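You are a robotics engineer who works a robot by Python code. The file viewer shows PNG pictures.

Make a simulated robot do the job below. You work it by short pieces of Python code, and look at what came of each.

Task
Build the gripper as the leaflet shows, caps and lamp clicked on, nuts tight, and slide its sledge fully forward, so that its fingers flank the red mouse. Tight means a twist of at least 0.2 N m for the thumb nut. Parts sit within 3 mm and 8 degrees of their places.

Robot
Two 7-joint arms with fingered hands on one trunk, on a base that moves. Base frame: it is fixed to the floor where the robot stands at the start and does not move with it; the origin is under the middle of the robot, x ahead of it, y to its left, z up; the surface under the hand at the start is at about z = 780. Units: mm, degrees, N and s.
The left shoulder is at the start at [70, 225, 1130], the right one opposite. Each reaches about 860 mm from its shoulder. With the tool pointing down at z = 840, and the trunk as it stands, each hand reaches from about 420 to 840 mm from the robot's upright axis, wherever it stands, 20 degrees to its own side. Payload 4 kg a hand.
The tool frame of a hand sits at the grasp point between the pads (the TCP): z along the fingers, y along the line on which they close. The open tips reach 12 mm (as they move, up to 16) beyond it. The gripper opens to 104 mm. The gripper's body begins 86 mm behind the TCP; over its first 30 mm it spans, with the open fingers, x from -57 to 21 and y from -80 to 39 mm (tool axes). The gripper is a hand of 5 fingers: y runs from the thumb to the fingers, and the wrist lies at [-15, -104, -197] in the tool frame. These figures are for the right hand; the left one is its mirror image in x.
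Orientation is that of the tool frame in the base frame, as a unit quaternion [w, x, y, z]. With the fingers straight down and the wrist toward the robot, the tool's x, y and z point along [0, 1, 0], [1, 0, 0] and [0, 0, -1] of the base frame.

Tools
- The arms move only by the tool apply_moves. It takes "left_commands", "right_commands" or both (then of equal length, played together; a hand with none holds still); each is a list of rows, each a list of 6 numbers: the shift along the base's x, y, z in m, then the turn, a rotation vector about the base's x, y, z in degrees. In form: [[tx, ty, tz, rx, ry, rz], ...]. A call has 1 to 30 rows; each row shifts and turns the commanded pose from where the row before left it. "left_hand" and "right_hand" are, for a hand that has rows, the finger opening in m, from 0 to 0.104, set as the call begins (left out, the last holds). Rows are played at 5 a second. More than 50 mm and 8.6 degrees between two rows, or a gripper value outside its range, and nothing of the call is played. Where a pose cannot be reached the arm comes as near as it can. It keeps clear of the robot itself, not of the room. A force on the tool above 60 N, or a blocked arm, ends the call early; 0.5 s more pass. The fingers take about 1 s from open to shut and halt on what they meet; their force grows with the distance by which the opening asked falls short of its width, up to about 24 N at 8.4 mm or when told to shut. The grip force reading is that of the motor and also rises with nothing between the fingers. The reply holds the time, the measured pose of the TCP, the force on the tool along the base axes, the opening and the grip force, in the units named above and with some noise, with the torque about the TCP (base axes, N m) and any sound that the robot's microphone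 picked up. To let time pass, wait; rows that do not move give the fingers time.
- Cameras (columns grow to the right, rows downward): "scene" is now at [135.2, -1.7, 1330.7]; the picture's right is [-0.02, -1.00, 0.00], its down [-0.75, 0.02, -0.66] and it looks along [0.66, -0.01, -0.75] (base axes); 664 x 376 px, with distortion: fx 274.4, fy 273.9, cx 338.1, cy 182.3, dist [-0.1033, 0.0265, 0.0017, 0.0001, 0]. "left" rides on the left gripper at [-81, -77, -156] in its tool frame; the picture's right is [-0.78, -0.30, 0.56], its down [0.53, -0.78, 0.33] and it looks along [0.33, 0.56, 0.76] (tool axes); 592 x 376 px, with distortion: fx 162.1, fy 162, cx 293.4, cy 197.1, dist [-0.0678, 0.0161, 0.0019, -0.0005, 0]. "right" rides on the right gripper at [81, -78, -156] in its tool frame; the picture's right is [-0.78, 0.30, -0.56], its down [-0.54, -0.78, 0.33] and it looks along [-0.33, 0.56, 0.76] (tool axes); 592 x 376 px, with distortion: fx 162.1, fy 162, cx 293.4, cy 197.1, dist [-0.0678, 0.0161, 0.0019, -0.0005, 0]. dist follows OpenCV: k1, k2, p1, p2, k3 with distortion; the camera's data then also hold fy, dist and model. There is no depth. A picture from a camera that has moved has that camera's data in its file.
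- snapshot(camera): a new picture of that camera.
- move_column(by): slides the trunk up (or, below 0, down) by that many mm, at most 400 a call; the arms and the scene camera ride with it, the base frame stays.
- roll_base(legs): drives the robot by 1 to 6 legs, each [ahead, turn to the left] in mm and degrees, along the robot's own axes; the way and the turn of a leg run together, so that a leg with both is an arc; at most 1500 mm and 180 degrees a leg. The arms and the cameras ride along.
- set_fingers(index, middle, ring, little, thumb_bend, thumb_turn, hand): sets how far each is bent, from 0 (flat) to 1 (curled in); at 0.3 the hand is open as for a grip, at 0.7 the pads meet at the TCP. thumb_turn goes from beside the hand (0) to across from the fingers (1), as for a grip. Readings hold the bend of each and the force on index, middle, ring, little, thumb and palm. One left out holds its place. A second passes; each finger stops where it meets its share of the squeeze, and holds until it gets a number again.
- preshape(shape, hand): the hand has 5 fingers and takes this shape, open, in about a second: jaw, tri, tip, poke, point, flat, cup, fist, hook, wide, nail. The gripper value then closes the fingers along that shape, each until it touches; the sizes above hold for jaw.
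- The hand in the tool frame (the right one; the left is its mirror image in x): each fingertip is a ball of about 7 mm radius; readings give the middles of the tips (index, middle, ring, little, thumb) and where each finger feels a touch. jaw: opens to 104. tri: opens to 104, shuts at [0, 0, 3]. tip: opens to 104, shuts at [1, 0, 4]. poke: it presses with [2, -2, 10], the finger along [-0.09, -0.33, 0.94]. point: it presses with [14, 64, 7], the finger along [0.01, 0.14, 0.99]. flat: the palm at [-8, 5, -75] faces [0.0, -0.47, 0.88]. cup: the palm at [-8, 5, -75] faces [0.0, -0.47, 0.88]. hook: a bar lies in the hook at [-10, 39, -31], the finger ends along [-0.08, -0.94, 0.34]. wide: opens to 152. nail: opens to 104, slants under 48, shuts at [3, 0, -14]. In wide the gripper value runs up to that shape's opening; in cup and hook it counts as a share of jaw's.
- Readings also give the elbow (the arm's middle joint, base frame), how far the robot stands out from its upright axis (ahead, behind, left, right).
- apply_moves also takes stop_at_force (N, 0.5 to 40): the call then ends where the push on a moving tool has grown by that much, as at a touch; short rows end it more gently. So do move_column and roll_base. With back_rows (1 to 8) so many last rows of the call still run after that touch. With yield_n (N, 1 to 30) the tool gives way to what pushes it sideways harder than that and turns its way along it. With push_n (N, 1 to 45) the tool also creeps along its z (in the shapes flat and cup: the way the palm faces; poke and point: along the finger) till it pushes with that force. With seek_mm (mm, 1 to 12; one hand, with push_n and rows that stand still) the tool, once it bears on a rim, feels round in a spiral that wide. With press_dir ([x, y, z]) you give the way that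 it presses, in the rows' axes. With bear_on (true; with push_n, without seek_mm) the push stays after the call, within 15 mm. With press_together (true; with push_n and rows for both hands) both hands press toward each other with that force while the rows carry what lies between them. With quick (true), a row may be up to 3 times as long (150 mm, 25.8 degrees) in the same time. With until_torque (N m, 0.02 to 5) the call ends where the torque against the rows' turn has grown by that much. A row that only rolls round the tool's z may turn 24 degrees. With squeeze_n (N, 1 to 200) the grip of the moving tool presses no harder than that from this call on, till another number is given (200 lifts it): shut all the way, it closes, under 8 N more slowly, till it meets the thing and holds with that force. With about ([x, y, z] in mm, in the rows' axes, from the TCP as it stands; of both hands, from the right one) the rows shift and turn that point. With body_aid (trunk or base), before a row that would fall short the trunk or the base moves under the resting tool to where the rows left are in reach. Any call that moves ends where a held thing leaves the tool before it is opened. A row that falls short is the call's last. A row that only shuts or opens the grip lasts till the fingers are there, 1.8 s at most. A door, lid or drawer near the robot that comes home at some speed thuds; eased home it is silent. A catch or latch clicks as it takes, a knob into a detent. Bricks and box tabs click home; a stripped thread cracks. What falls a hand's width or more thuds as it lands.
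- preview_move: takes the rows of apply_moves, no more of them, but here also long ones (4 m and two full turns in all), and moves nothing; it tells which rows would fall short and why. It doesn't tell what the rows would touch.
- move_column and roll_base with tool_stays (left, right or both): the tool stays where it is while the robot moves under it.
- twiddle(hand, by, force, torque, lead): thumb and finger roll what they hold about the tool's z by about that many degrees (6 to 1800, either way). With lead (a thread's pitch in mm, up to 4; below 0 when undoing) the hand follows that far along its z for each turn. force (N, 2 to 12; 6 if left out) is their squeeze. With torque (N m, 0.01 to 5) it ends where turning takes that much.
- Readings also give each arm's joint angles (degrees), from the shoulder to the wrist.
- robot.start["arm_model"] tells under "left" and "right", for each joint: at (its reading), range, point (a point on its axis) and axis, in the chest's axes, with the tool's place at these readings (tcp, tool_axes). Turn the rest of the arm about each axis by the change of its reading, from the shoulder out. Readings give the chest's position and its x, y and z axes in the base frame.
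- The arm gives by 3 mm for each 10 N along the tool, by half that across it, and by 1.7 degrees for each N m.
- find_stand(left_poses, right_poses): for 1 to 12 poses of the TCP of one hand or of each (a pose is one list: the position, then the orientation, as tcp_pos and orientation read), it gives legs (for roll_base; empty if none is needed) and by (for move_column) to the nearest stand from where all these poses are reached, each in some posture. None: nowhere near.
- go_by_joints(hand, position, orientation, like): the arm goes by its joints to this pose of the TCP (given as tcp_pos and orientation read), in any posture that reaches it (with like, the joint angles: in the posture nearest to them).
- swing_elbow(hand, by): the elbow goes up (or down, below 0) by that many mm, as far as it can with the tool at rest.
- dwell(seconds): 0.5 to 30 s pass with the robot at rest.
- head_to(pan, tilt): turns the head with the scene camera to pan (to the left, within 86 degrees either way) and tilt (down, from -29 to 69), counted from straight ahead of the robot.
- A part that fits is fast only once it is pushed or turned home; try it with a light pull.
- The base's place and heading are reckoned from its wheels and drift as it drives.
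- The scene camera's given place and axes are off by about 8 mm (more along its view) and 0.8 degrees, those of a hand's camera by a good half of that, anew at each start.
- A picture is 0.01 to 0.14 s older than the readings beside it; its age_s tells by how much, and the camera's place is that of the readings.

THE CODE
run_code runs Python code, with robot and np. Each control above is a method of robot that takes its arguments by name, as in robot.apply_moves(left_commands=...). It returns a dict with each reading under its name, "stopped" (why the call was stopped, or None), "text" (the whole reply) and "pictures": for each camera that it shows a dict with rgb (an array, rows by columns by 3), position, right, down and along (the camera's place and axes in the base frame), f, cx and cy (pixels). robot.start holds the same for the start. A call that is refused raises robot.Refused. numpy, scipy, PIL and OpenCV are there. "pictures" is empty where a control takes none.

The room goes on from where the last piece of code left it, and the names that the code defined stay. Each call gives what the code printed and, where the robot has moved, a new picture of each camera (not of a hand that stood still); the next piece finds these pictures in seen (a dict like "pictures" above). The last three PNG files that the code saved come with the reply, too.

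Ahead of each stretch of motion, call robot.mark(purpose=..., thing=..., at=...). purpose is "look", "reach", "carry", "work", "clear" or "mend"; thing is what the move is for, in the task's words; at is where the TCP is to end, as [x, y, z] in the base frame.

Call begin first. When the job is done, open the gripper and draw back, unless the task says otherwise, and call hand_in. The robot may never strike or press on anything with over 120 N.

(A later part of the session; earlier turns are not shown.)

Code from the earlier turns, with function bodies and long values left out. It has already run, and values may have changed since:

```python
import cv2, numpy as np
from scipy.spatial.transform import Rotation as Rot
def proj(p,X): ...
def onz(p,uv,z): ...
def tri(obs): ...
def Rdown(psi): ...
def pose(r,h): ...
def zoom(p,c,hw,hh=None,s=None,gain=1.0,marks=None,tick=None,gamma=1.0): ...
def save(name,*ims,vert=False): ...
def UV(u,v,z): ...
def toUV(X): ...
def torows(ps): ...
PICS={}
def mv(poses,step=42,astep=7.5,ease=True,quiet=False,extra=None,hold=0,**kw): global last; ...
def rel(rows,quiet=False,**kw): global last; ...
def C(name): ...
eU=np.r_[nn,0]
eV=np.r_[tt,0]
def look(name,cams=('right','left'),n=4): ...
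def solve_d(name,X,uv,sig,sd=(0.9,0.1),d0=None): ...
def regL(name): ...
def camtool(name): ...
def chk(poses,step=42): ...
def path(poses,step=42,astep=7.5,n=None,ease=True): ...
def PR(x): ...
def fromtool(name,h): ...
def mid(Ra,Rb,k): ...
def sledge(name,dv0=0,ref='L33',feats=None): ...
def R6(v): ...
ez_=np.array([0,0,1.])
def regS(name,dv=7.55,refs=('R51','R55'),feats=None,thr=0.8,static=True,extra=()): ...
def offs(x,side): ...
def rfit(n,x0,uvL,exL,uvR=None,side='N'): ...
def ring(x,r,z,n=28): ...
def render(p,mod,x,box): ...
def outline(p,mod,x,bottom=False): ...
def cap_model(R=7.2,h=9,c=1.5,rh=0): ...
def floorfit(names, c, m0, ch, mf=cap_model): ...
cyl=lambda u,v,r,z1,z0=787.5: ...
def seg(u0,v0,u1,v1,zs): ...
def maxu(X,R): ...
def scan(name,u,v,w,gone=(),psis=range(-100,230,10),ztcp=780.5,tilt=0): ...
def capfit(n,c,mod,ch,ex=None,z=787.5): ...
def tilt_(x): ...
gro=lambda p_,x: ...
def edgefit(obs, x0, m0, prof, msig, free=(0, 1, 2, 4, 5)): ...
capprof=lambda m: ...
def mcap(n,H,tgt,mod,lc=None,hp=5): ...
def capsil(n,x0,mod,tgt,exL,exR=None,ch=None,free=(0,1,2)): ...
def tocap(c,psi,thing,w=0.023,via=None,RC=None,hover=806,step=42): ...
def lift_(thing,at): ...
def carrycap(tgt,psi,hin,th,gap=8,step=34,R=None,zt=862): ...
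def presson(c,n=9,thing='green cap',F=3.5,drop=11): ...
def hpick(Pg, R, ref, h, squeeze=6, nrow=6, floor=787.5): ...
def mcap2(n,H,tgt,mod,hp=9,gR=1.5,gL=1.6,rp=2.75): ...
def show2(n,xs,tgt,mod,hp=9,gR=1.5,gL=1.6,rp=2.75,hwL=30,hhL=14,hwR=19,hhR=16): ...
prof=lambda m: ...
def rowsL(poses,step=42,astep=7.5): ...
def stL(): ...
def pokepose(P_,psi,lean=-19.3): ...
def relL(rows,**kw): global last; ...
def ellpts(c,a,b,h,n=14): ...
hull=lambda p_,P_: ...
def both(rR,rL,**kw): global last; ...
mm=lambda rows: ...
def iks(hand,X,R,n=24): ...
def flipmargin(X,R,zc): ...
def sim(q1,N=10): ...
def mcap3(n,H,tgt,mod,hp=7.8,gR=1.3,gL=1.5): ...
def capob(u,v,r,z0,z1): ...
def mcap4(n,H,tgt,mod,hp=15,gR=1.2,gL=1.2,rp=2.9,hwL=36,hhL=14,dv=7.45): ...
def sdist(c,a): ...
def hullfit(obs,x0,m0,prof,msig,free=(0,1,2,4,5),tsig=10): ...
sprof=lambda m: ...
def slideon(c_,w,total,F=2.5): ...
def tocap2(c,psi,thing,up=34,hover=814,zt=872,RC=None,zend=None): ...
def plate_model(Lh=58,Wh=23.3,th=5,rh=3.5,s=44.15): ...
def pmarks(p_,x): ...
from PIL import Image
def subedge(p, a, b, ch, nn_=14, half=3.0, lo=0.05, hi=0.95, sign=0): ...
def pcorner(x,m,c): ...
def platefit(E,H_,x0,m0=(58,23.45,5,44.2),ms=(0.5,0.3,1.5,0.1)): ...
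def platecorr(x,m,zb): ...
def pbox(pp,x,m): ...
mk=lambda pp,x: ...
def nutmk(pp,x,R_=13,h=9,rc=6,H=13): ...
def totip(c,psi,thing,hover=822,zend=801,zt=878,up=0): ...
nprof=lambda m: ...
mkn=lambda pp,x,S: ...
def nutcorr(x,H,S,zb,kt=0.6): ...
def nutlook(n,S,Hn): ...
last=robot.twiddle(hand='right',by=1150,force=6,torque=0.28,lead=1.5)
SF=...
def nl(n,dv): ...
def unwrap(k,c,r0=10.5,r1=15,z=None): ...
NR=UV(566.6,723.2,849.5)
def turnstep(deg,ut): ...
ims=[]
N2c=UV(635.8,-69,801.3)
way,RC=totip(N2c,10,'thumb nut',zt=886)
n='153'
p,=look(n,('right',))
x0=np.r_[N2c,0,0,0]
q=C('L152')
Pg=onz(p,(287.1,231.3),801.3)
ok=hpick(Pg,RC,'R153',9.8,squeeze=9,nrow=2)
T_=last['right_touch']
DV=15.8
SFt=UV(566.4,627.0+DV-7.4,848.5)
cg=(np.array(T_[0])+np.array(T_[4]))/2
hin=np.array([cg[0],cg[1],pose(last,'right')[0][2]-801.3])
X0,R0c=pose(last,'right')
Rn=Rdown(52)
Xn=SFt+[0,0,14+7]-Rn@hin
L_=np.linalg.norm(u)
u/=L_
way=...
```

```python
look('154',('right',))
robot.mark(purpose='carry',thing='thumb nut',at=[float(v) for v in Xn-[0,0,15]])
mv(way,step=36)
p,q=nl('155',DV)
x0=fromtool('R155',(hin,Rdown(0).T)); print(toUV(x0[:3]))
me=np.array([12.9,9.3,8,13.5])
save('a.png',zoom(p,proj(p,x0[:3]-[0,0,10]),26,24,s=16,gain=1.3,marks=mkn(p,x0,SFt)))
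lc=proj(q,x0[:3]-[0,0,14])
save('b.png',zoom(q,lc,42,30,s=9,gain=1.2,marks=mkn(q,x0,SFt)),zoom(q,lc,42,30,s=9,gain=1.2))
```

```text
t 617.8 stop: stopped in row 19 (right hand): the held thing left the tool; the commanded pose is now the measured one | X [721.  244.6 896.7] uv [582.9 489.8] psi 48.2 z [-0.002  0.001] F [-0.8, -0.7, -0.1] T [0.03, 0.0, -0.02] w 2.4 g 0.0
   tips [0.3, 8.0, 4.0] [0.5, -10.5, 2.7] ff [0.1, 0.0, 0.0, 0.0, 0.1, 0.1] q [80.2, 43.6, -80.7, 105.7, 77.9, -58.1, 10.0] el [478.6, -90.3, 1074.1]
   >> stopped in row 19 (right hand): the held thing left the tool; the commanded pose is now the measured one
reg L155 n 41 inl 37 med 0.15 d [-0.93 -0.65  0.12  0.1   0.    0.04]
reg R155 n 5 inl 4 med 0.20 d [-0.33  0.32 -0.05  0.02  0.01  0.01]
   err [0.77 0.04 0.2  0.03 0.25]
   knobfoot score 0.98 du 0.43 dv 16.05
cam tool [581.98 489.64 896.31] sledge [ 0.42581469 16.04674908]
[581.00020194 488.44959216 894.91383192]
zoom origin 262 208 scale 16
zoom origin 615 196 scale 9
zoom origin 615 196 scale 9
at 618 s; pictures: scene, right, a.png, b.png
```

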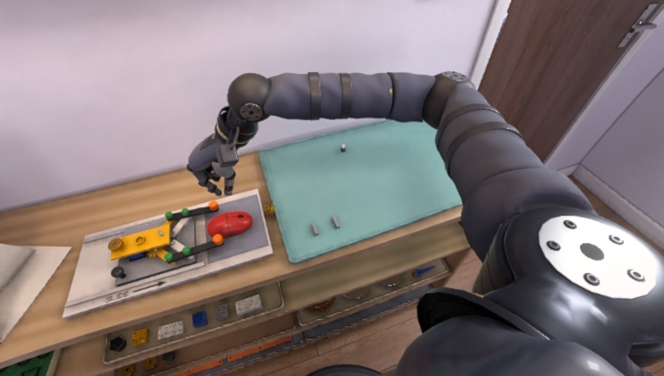

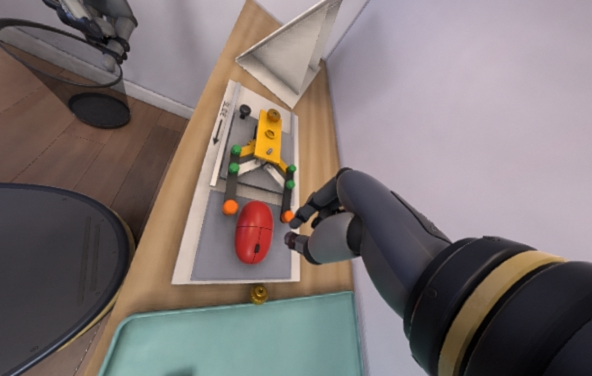

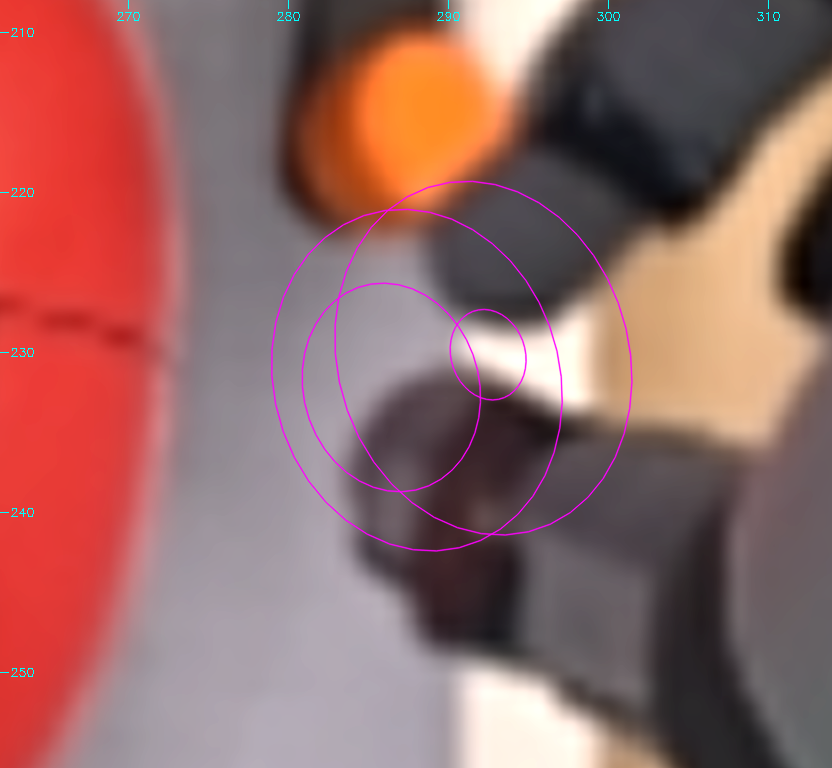

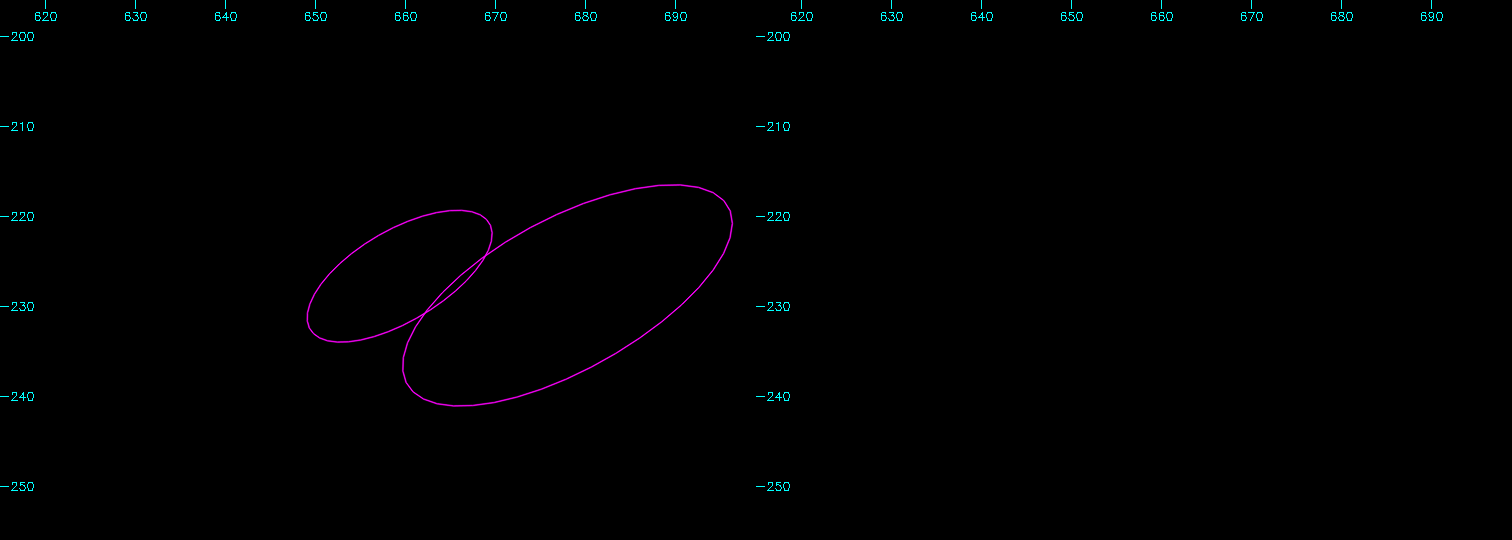

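```python
print(last['text'][-400:])
p,q,s=look('156',('right','left','scene'),n=6); q=regL('L156'); p=regS('R156',DV)
save('a.png',zoom(p,(260,294),24,24,s=16,gain=1.3),zoom(s,(270,210),16,16,s=24,gain=1.3))
c=onz(p,(259.5,294),795); print(toUV(c),proj(q,c))
save('b.png',zoom(q,proj(q,c),30,30,s=12,gain=1.2))
pp=C('R154'); save('c.png',zoom(pp,(291,231),24,24,s=14,gain=1.3),zoom(C('R141'),(291,231),24,24,s=14,gain=1.3))
```

```text
170.0]
trunk travel left (down, up): [-609.0, 331.0]
robot x, y, heading: [192.0, 375.1, -4.6]
stands out: [598.0, 270.0, 597.0, 511.0]
chest position: [191.7, 369.9, 1112.6]
chest axes: [[0.9969, -0.0782, 0.0014], [0.0782, 0.9969, 0.0033], [-0.0017, -0.0032, 1.0]]
head pan, tilt: [-37.9, 47.9]
stopped in row 19 (right hand): the held thing left the tool; the commanded pose is now the measured one
reg L156 n 41 inl 37 med 0.15 d [-0.93 -0.64  0.12  0.1   0.    0.04]
reg R156 n 5 inl 4 med 0.20 d [-0.33  0.32 -0.04  0.02  0.01  0.01]
   err [0.77 0.05 0.2  0.03 0.26]
zoom origin 236 270 scale 16
zoom origin 254 194 scale 24
[587.08552126 410.54625947 795.        ] [516.23914896 230.45725732]
zoom origin 486 200 scale 12
zoom origin 267 207 scale 14
zoom origin 267 207 scale 14
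at 618 s; pictures: a.png, b.png, c.png
```

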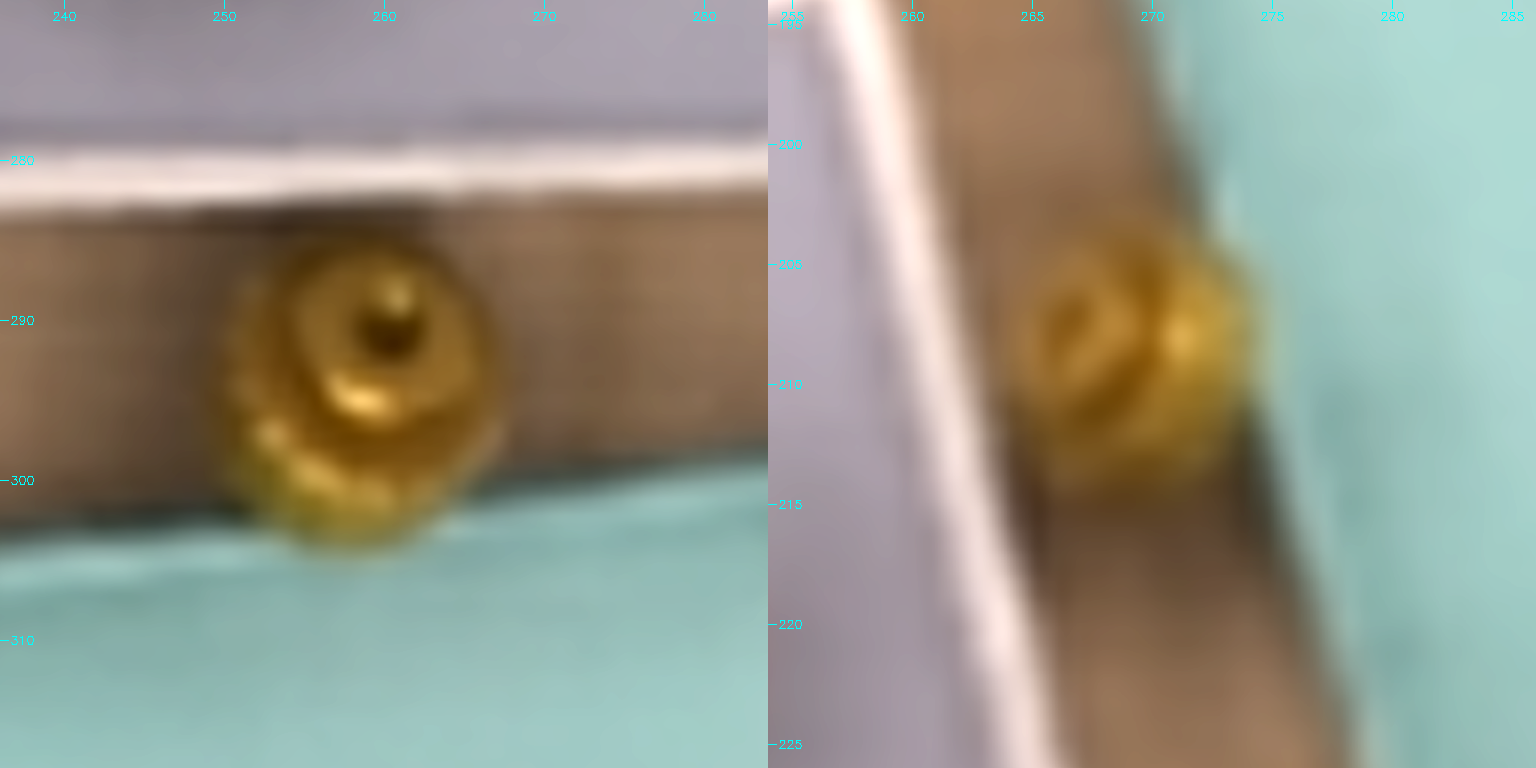

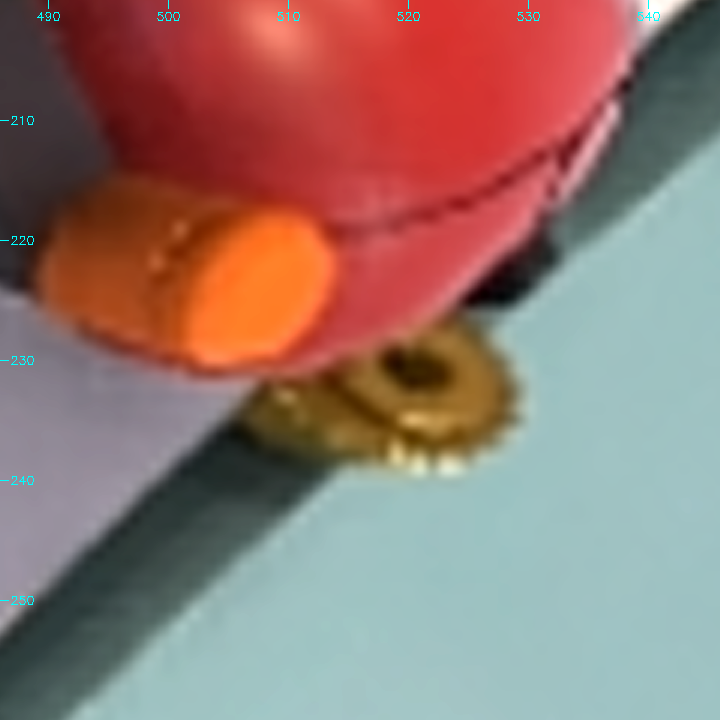

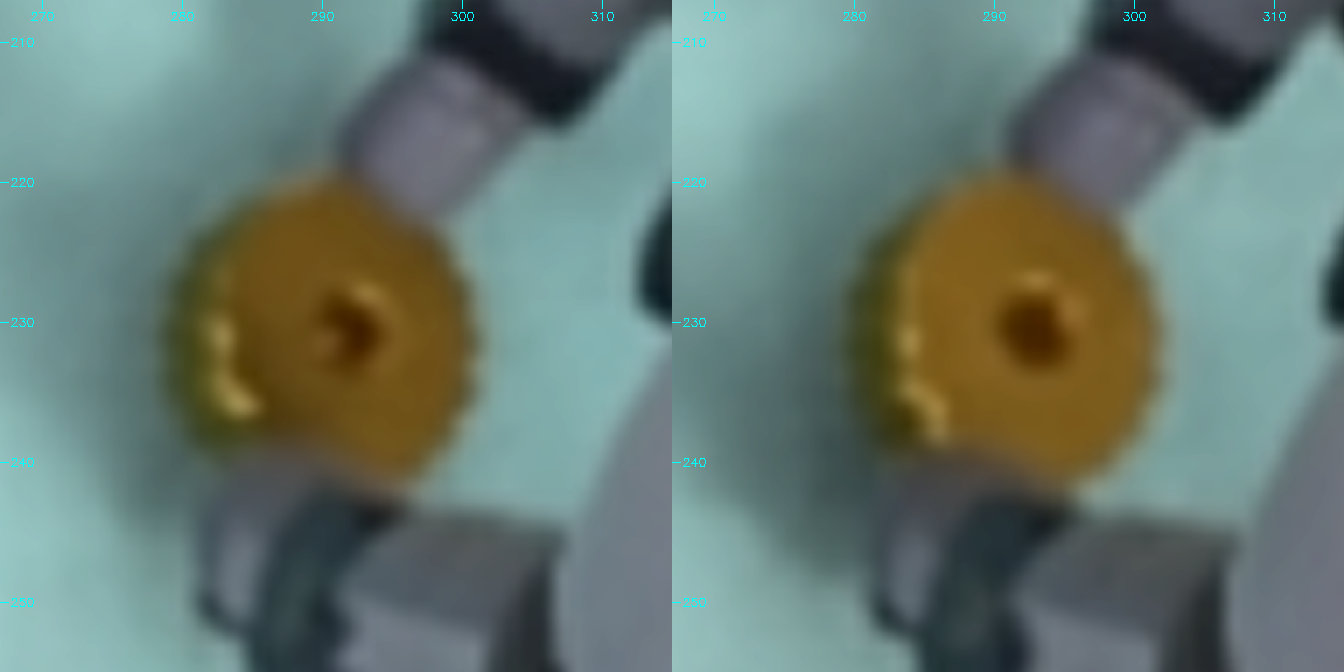

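```python
Cc,e=tri([(p,(260.5,290.2)),(q,(520.9,230.7))]); print(toUV(Cc),e)
iprof=lambda m:[(m[0],0),(m[1],-m[2]),(m[1],-m[3])]
w0=np.degrees(0.4)*(-eU)
xi0=np.r_[Cc,0,w0[0],w0[1]]
obs=[('R156','c',(260.5,290.2)),('L156','c',(520.9,230.7)),
     ('R156',0,[(254.4,289),(255.7,293),(258.7,295.7),(263,295.3),(265.9,292),(256.5,285.7)]),
     ('R156',1,[(252.3,296.7),(255.3,299.9),(259.5,301.5),(266.8,297.7),(267.2,292.5),(250.9,292),(254,286),(259,284.4)]),
     ('R156',2,[(250.3,298.5),(253,302.3),(258,304.4),(262,303.3)]),
     ('L156',0,[(514.5,231),(518,234.3),(522,235.6),(526,234),(527.2,231)]),
     ('L156',1,[(510,233),(519,238.3),(523.5,238.8),(528,236.3),(529.3,232.5),(527,228.5)]),
     ('L156',2,[(506.5,234),(509,237)])]
xi,mi,_=hullfit(obs,xi0,[8,12.8,4.2,13.5],iprof,np.array([.7,.2,.4,.3]),tsig=20)
imk=lambda pp,x:[np.vstack([a,a[:1]]) for a in [proj(pp,ring(x,*k,40)) for k in iprof(mi)]]
save('a.png',zoom(p,(260,294),20,20,s=16,gain=1.3,marks=imk(p,xi)),zoom(q,(518,232),20,20,s=16,gain=1.2,marks=imk(q,xi)))
HC=xi[:3]+PR(xi)@[0,0,-(mi[2]+mi[3])/2]; print('head centre',toUV(HC),'lowest',ring(xi,*iprof(mi)[2],60)[:,2].min(),'highest of lower face',ring(xi,*iprof(mi)[2],60)[:,2].max())
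for px,z in (((245,283),795.7),((275,282),795.7),((245,303.5),795.5),((275,300.7),795.5),((245,306),795.5)): print(px,np.round(toUV(onz(p,px,z)),1))
a=C('L152')['rgb'][150:270,460:560].astype(int); b=C('L156')['rgb'][150:270,460:560].astype(int)
Image.fromarray(np.hstack([a,b,np.clip(128+(a-b)*2,0,255)]).astype(np.uint8)).resize((1500,600),Image.LANCZOS).save('b.png')
```

```text
[585.3982956  416.39470896 801.66913825] [array([-0.1,  0. ]), array([ 0.1, -0. ])]
top [585.27 415.98 801.7 ] bottom [585.82 407.82 791.48] tilt [-2.4 35.7] m [ 8.16 12.85  4.34 13.09] se [0.21 0.28 0.27 1.22 2.05 0.25 0.15 0.32 0.51] rms 1.18
zoom origin 240 274 scale 16
zoom origin 498 212 scale 16
head centre [585.63819703 410.54468621 794.89452785] lowest 783.4492950801522 highest of lower face 799.5100476719183
(245, 283) [563.1 426.3 795.7]
(275, 282) [611.9 426.3 795.7]
(245, 303.5) [565.9 399.8 795.5]
(275, 300.7) [613.3 399.7 795.5]
(245, 306) [566.3 396.7 795.5]
at 618 s; pictures: a.png, b.png
```

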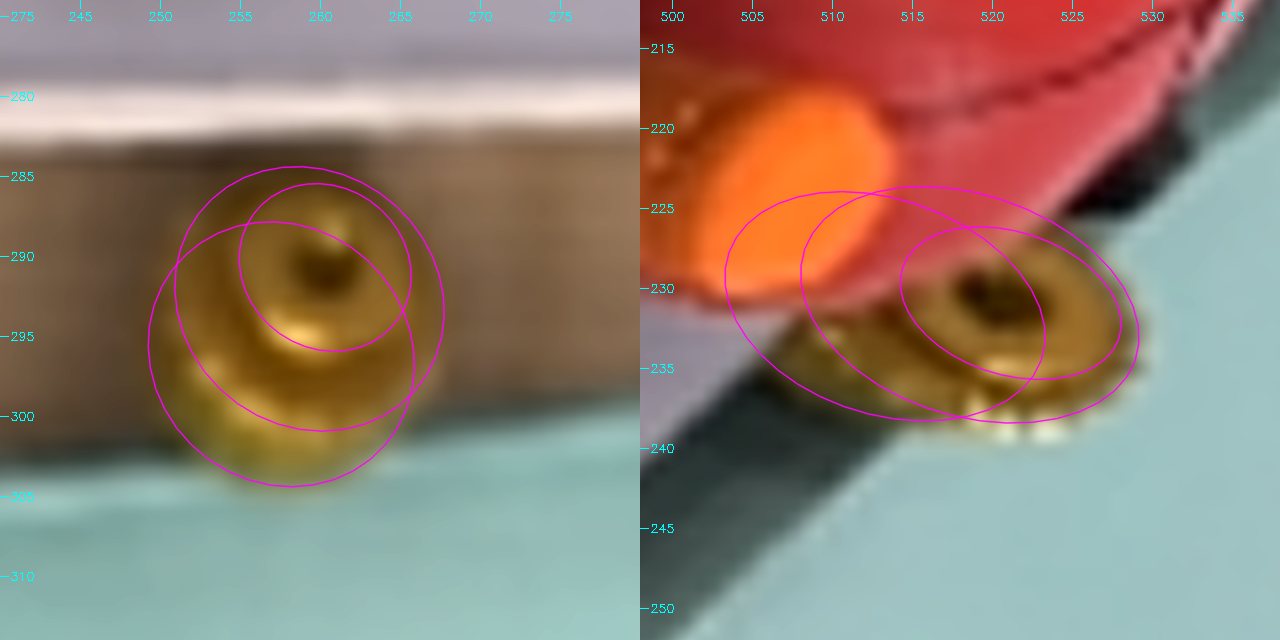

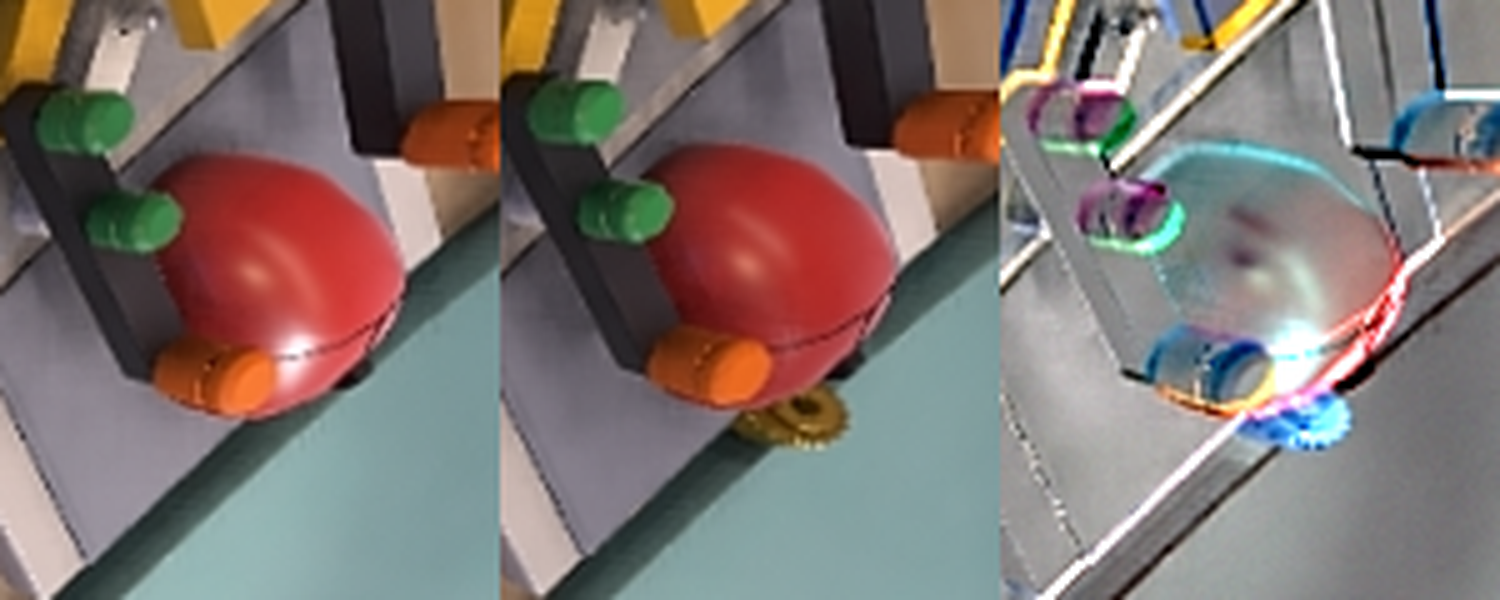

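```python
def Rlean(th,psi=-21.3): 
    R=Rdown(psi); return Rot.from_rotvec(-R[:,1]*th,degrees=True).as_matrix()@R
nax=PR(xi)[:,2]; GP=HC+nax*0.9; print(toUV(GP))
gt=np.array([0.5,-1.2,3.6])
Rp=Rlean(-26); Xp=GP-Rp@gt; print(Rp[:,2]@eV)
X0,R0c=pose(last,'right'); Xh=Xp-Rp[:,2]*26
wayA=[(UV(584,440,890),mid(R0c,Rp,0.5)),(Xp-Rp[:,2]*62,mid(R0c,Rp,0.92)),(Xp-Rp[:,2]*40,Rp),(Xh,Rp)]
def prev(way,step=42):
    ps=path([pose(last,'right')]+[(np.array(X,float),R) for X,R in way],step); 
    while len(ps)>31: ps=ps[::2]+([ps[-1]] if len(ps)%2==0 else [])
    print(len(ps)-1,robot.preview_move(right_commands=torows(ps))['text'][:700])
prev(wayA)
for (u_,v_,psi_,th) in ((560,220,-21.3,52),(560,220,-5,52),(560,220,-40,52),(600,250,-21.3,52),(520,200,-21.3,52)):
    Re=Rlean(th,psi_); Xe=UV(u_,v_,801)-Re@gt
    print((u_,v_,psi_,th)); prev(wayA+[(Xp,Rp),(Xp+[0,0,25],Rp),((Xp+Xe)/2+[0,0,35],mid(Rp,Re,0.5)),(Xe+[0,0,15],Re),(Xe,Re)])
```

```text
[585.5998917  411.10594676 795.59703713]
0.43837114678907735
13 every row is in reach
right fingertips at the last pose, as now bent (base frame): [[700.0, 158.0, 818.0], [679.0, 133.0, 860.0], [668.0, 118.0, 861.0], [662.0, 107.0, 862.0], [683.0, 164.0, 819.0]]
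(560, 220, -21.3, 52)
25 every row is in reach
right fingertips at the last pose, as now bent (base frame): [[611.0, 0.0, 800.0], [613.0, 35.0, 839.0], [608.0, 34.0, 857.0], [606.0, 33.0, 869.0], [594.0, 7.0, 801.0]]
(560, 220, -5, 52)
25 every row is in reach
right fingertips at the last pose, as now bent (base frame): [[611.0, 2.0, 800.0], [603.0, 37.0, 839.0], [599.0, 35.0, 857.0], [597.0, 33.0, 870.0], [593.0, 4.0, 801.0]]
(560, 220, -40, 52)
25 every row is in reach
right fingertips at the last pose, as now bent (base frame): [[609.0, -3.0, 800.0], [623.0, 30.0, 839.0], [618.0, 30.0, 857.0], [615.0, 30.0, 870.0], [595.0, 9.0, 801.0]]
(600, 250, -21.3, 52)
25 every row is in reach
right fingertips at the last pose, as now bent (base frame): [[659.0, 13.0, 800.0], [661.0, 49.0, 839.0], [656.0, 48.0, 857.0], [654.0, 47.0, 869.0], [642.0, 20.0, 801.0]]
(520, 200, -21.3, 52)
25 every row is in reach
right fingertips at the last pose, as now bent (base frame): [[566.0, -4.0, 800.0], [568.0, 31.0, 839.0], [564.0, 30.0, 857.0], [561.0, 29.0, 869.0], [549.0, 2.0, 801.0]]
at 618 s; pictures: scene
```

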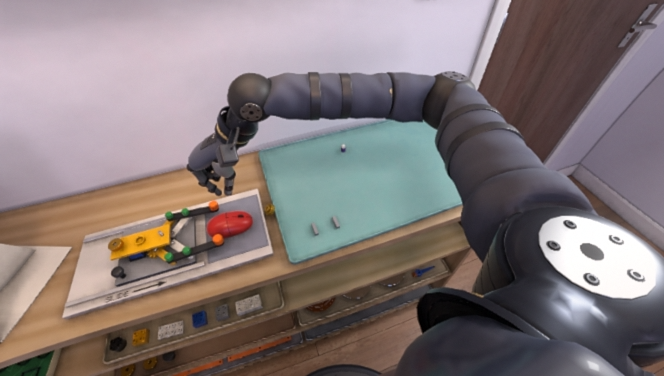

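```python
robot.mark(purpose='mend',thing='thumb nut',at=[float(v) for v in Xp])
mv(wayA,right_hand=0.038,squeeze_n=6)
n='157'; p,q=look(n); q=regL('L'+n); p=regS('R'+n,DV)
Xc,Rc=camtool('R'+n); print('cam tool',toUV(Xc),'grip point in tool',Rc.T@(GP-Xc))
save('a.png',zoom(p,proj(p,HC+[0,0,4]),36,32,s=12,gain=1.3,marks=imk(p,xi)),zoom(q,(525,230),32,32,s=12,gain=1.2,marks=imk(q,xi)))
```

```text
t 620.9 stop: None | X [690.  158.4 820.9] uv [585.3 398.2] psi -21.1 z [0.151 0.408] F [0.4, 0.3, 0.2] T [0.0, 0.01, 0.01] w 35.4 g 0.1
   tips [-0.7, 25.5, 3.8] [0.3, -26.7, 3.2] ff [0.0, 0.0, 0.0, 0.0, 0.1, 0.1] q [56.2, 60.7, -75.2, 123.7, 31.8, -59.6, 98.3] el [377.5, -147.2, 1020.1]
reg L157 n 41 inl 36 med 0.10 d [ 0.4  -0.26 -0.16  0.07 -0.    0.1 ]
reg R157 n 3 inl 1 med 1.53 d [ 1.1   0.87  0.35  0.02 -0.08 -0.03]
   err [1.99 1.53 0.25]
cam tool [585.72636018 399.64104087 820.88416188] grip point in tool [-0.6916896   0.04227519 27.756414  ]
zoom origin 247 200 scale 12
zoom origin 493 198 scale 12
at 621 s; pictures: scene, right, a.png
```

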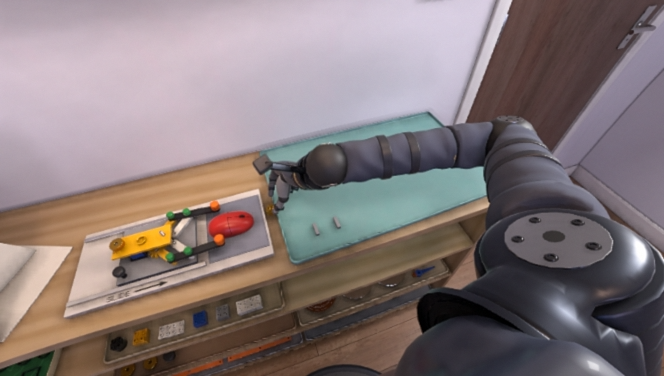

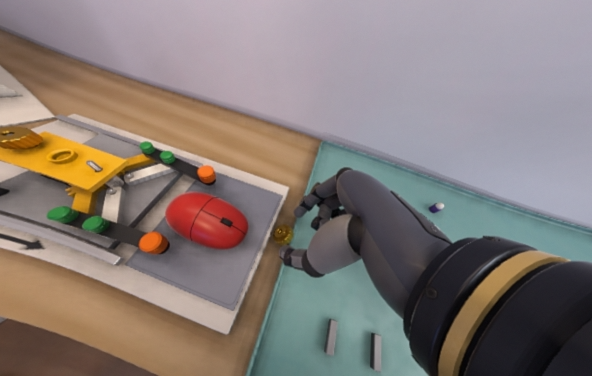

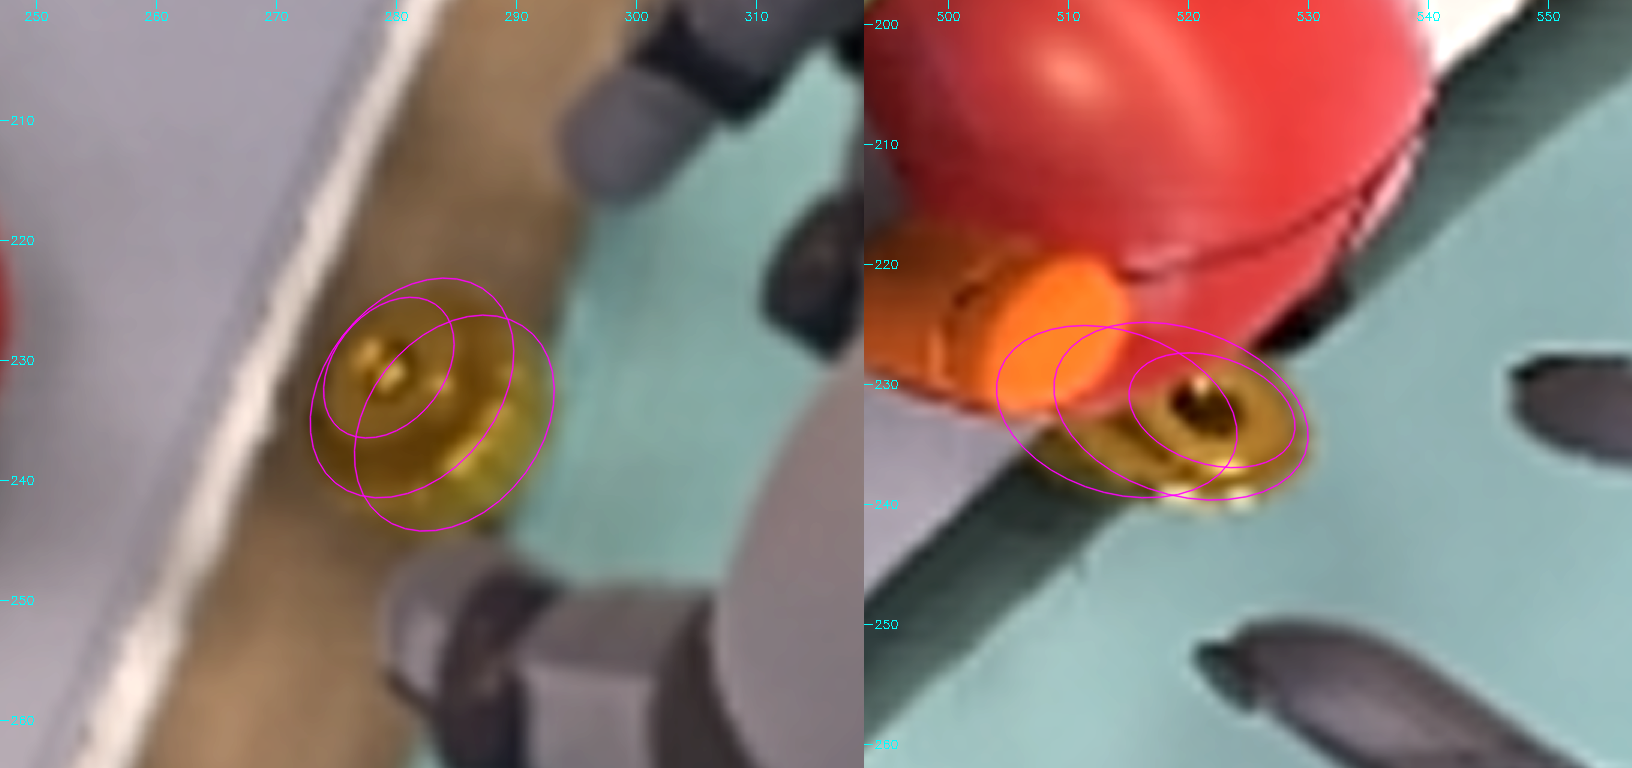

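```python
def sph(pp,c,r):
    d=c-pp['position']; d=d/np.linalg.norm(d); a=np.cross(d,ez_); a/=np.linalg.norm(a); b=np.cross(d,a); t=np.linspace(0,2*np.pi,41)
    return proj(pp,c+r*(np.cos(t)[:,None]*a+np.sin(t)[:,None]*b))
def tipmk(pp,name):
    X,R=camtool(name); T=np.array(PICS[name]['r']['right_fingertips']); return [sph(pp,X+R@T[0],7),sph(pp,X+R@T[4],7)]
# tie the right picture to the nut itself
def regN(name,X,px): 
    solve_d(name,[X],[px],[0.2]); return C(name)
p=regN('R157',xi[:3],(279.2,230.6))
Xc,Rc=camtool('R157'); print('cam tool',toUV(Xc),'reading',toUV(pose(last,'right')[0]),'grip point in tool',Rc.T@(GP-Xc))
save('a.png',zoom(p,(290,232),30,32,s=11,gain=1.3,marks=imk(p,xi)+tipmk(p,'R157')),zoom(q,(538,242),36,32,s=11,gain=1.2,marks=imk(q,xi)+tipmk(q,'R157')))
save('b.png',zoom(C('R150'),(290,232),30,32,s=11,gain=1.3,marks=tipmk(C('R150'),'R150')),zoom(C('L150'),(525,55),40,50,s=7,gain=1.2,marks=tipmk(C('L150'),'R150')))
```

```text
reg R157 n 1 inl 1 med 0.09 d [ 1.21  0.64  0.4   0.03 -0.06  0.01]
cam tool [585.85268364 399.50409165 820.90611888] reading [585.32795213 398.22323948 820.9       ] grip point in tool [-0.57500059 -0.06415635 27.83669921]
zoom origin 260 200 scale 11
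zoom origin 502 210 scale 11
zoom origin 260 200 scale 11
zoom origin 485 5 scale 7
at 621 s; pictures: a.png, b.png
```

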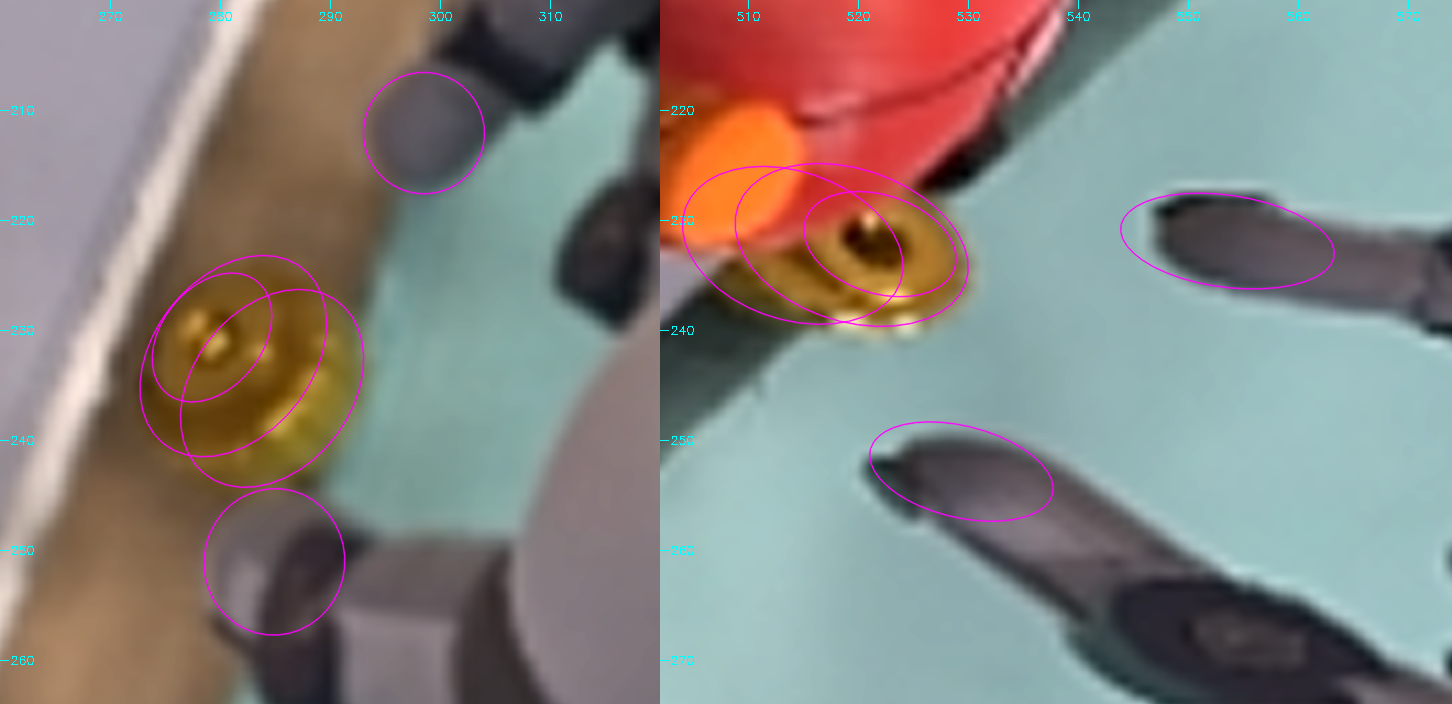

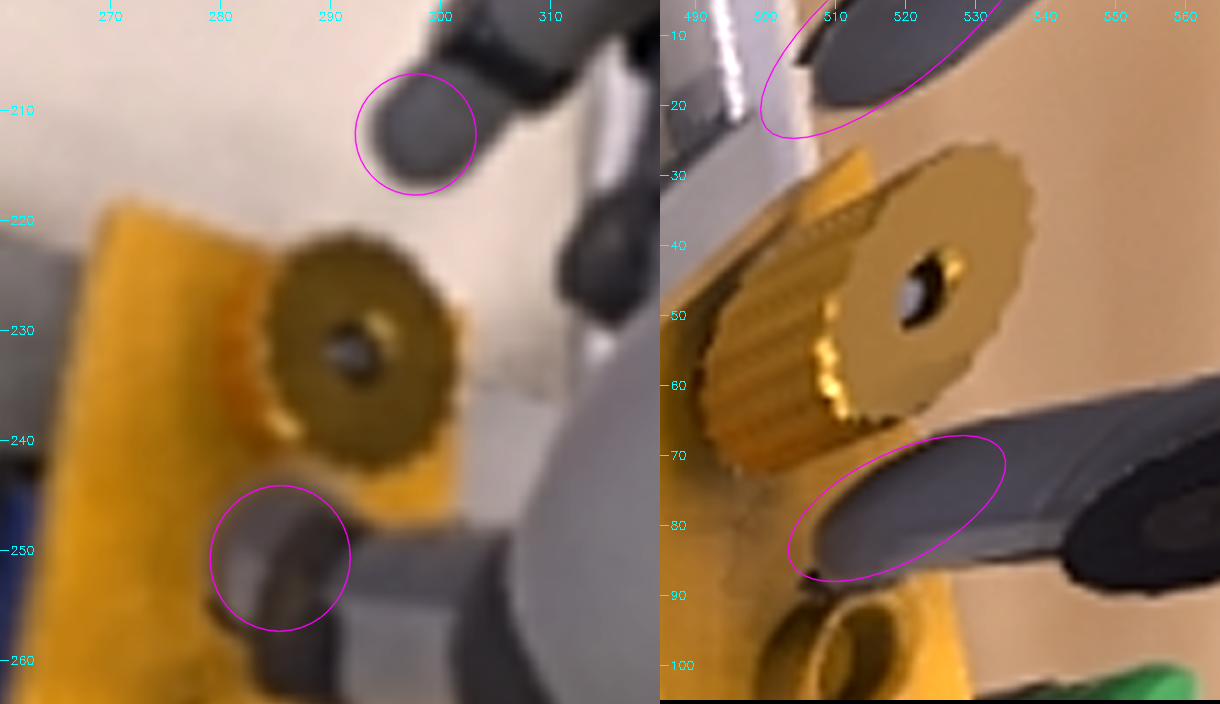

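```python
gt=np.array([0.3,-1.2,2.6])
d=Rc@(Rc.T@(GP-Xc)-gt); dl=d-Rc[:,2]*(d@Rc[:,2]); da=d-dl; print(Rc.T@d)
rel([R6(dl*a*0.8+da*b) for a,b in ((0.5,0.15),(0.35,0.22),(0.15,0.22),(0,0.18),(0,0.12),(0,0.07),(0,0.04))],stop_at_force=2.5)
n='158'; p,q=look(n); q=regL('L'+n)
PICS['R158']['d']=PICS['R157']['d'].copy(); p=C('R158')
Xc,Rc=camtool('R'+n); print('cam tool',toUV(Xc),'grip point in tool',Rc.T@(GP-Xc))
save('a.png',zoom(p,(291,231),28,28,s=13,gain=1.4,marks=imk(p,xi)+tipmk(p,'R158')),zoom(q,(520,235),28,28,s=13,gain=1.2,marks=imk(q,xi)+tipmk(q,'R158')))
```

```text
[-0.87500059  1.13584365 25.23669921]
t 622.7 stop: None | X [696.1 168.2 798.8] uv [587.5 409.6] psi -21.1 z [0.151 0.408] F [0.0, -0.8, 0.1] T [-0.01, -0.04, -0.01] w 35.4 g 0.1
   tips [-0.7, 25.5, 3.8] [0.3, -26.7, 3.2] ff [0.1, 0.0, 0.1, 0.0, 0.0, 0.1] q [53.9, 57.8, -75.9, 121.1, 28.2, -58.8, 99.5] el [383.4, -140.1, 1002.6]
reg L158 n 41 inl 38 med 0.12 d [ 0.41 -0.31 -0.16  0.07  0.01  0.09]
cam tool [588.21926015 410.73802193 798.88103553] grip point in tool [-1.08931749 -2.60154316  3.13471942]
zoom origin 263 203 scale 13
zoom origin 492 207 scale 13
at 623 s; pictures: scene, right, a.png
```

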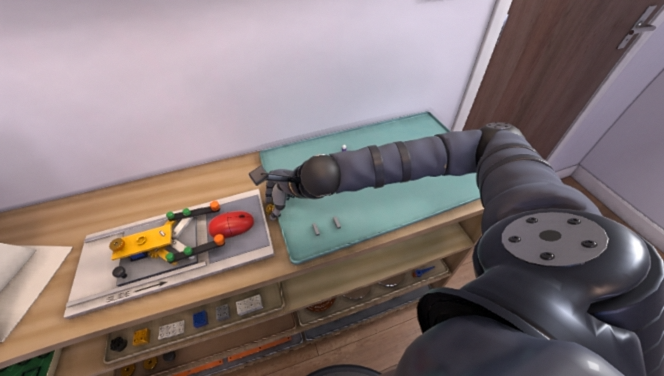

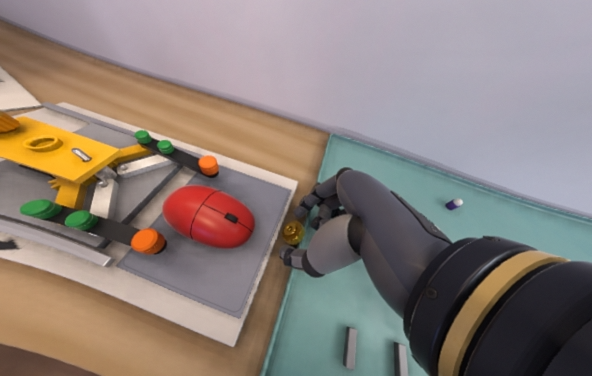

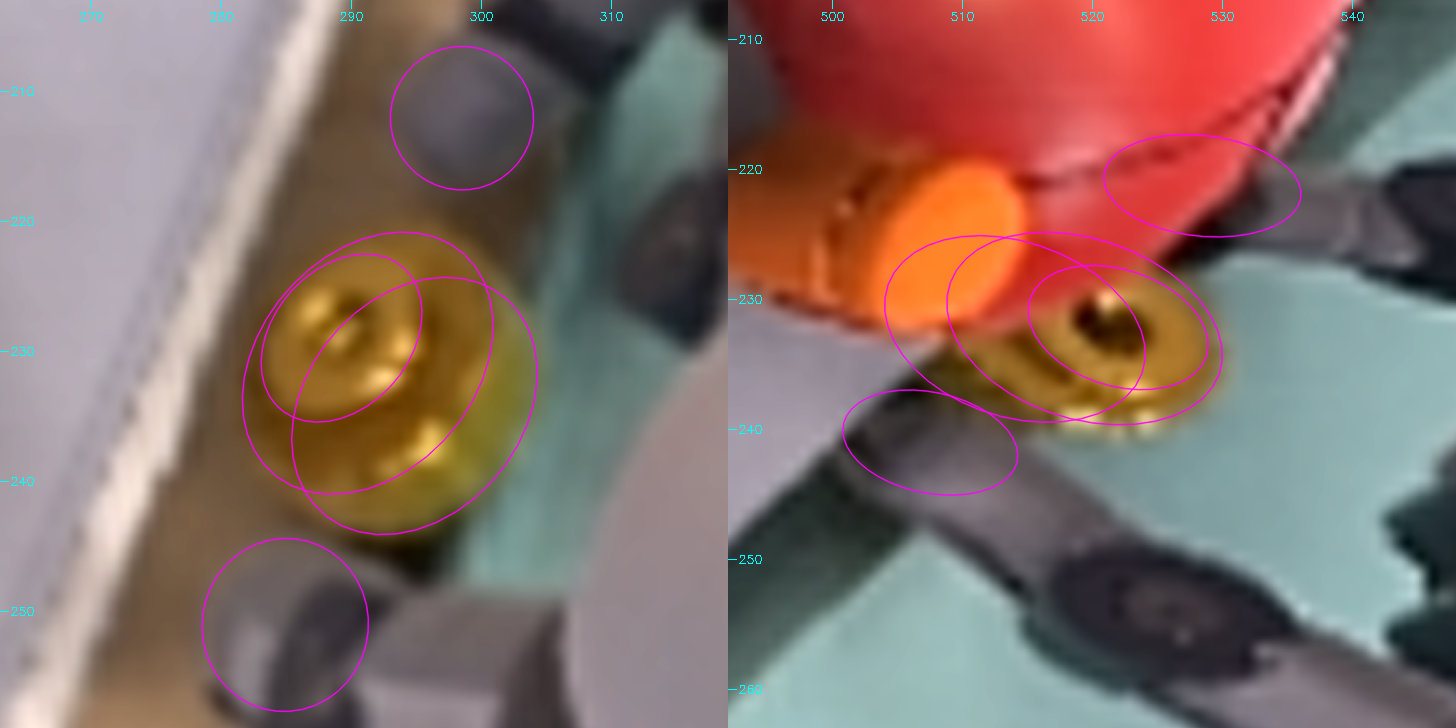

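```python
d=Rc@np.array([-1.1,-0.4,0.5])
rel([R6(d*0.5),R6(d*0.5),[0]*6],stop_at_force=2.5)
n='159'; p,q=look(n); q=regL('L'+n)
PICS['R159']['d']=PICS['R157']['d'].copy(); p=C('R159')
Xc,Rc=camtool('R'+n); print('cam tool',toUV(Xc),'head centre in tool',Rc.T@(HC-Xc),proj(p,xi[:3]))
save('a.png',zoom(p,(291,231),28,28,s=13,gain=1.4,marks=imk(p,xi)+tipmk(p,'R159')),zoom(q,(520,235),28,28,s=13,gain=1.2,marks=imk(q,xi)+tipmk(q,'R159')))
```

```text
t 623.5 stop: None | X [694.  168.1 797.4] uv [585.5 408.7] psi -21.1 z [0.151 0.408] F [0.4, -0.2, -0.4] T [-0.02, 0.01, 0.0] w 35.4 g 0.2
   tips [-0.7, 25.5, 3.8] [0.3, -26.7, 3.2] ff [0.0, 0.0, 0.0, 0.0, 0.0, 0.0] q [53.6, 58.0, -75.9, 121.1, 27.9, -58.6, 99.6] el [384.0, -137.4, 1005.4]
reg L159 n 41 inl 38 med 0.10 d [ 0.33 -0.23 -0.12  0.07 -0.    0.1 ]
cam tool [587.62215713 410.60355593 798.10116968] head centre in tool [-1.44428509 -1.96601406  2.87592497] [289.2784718  228.07711599]
zoom origin 263 203 scale 13
zoom origin 492 207 scale 13
at 624 s; pictures: scene, a.png
```

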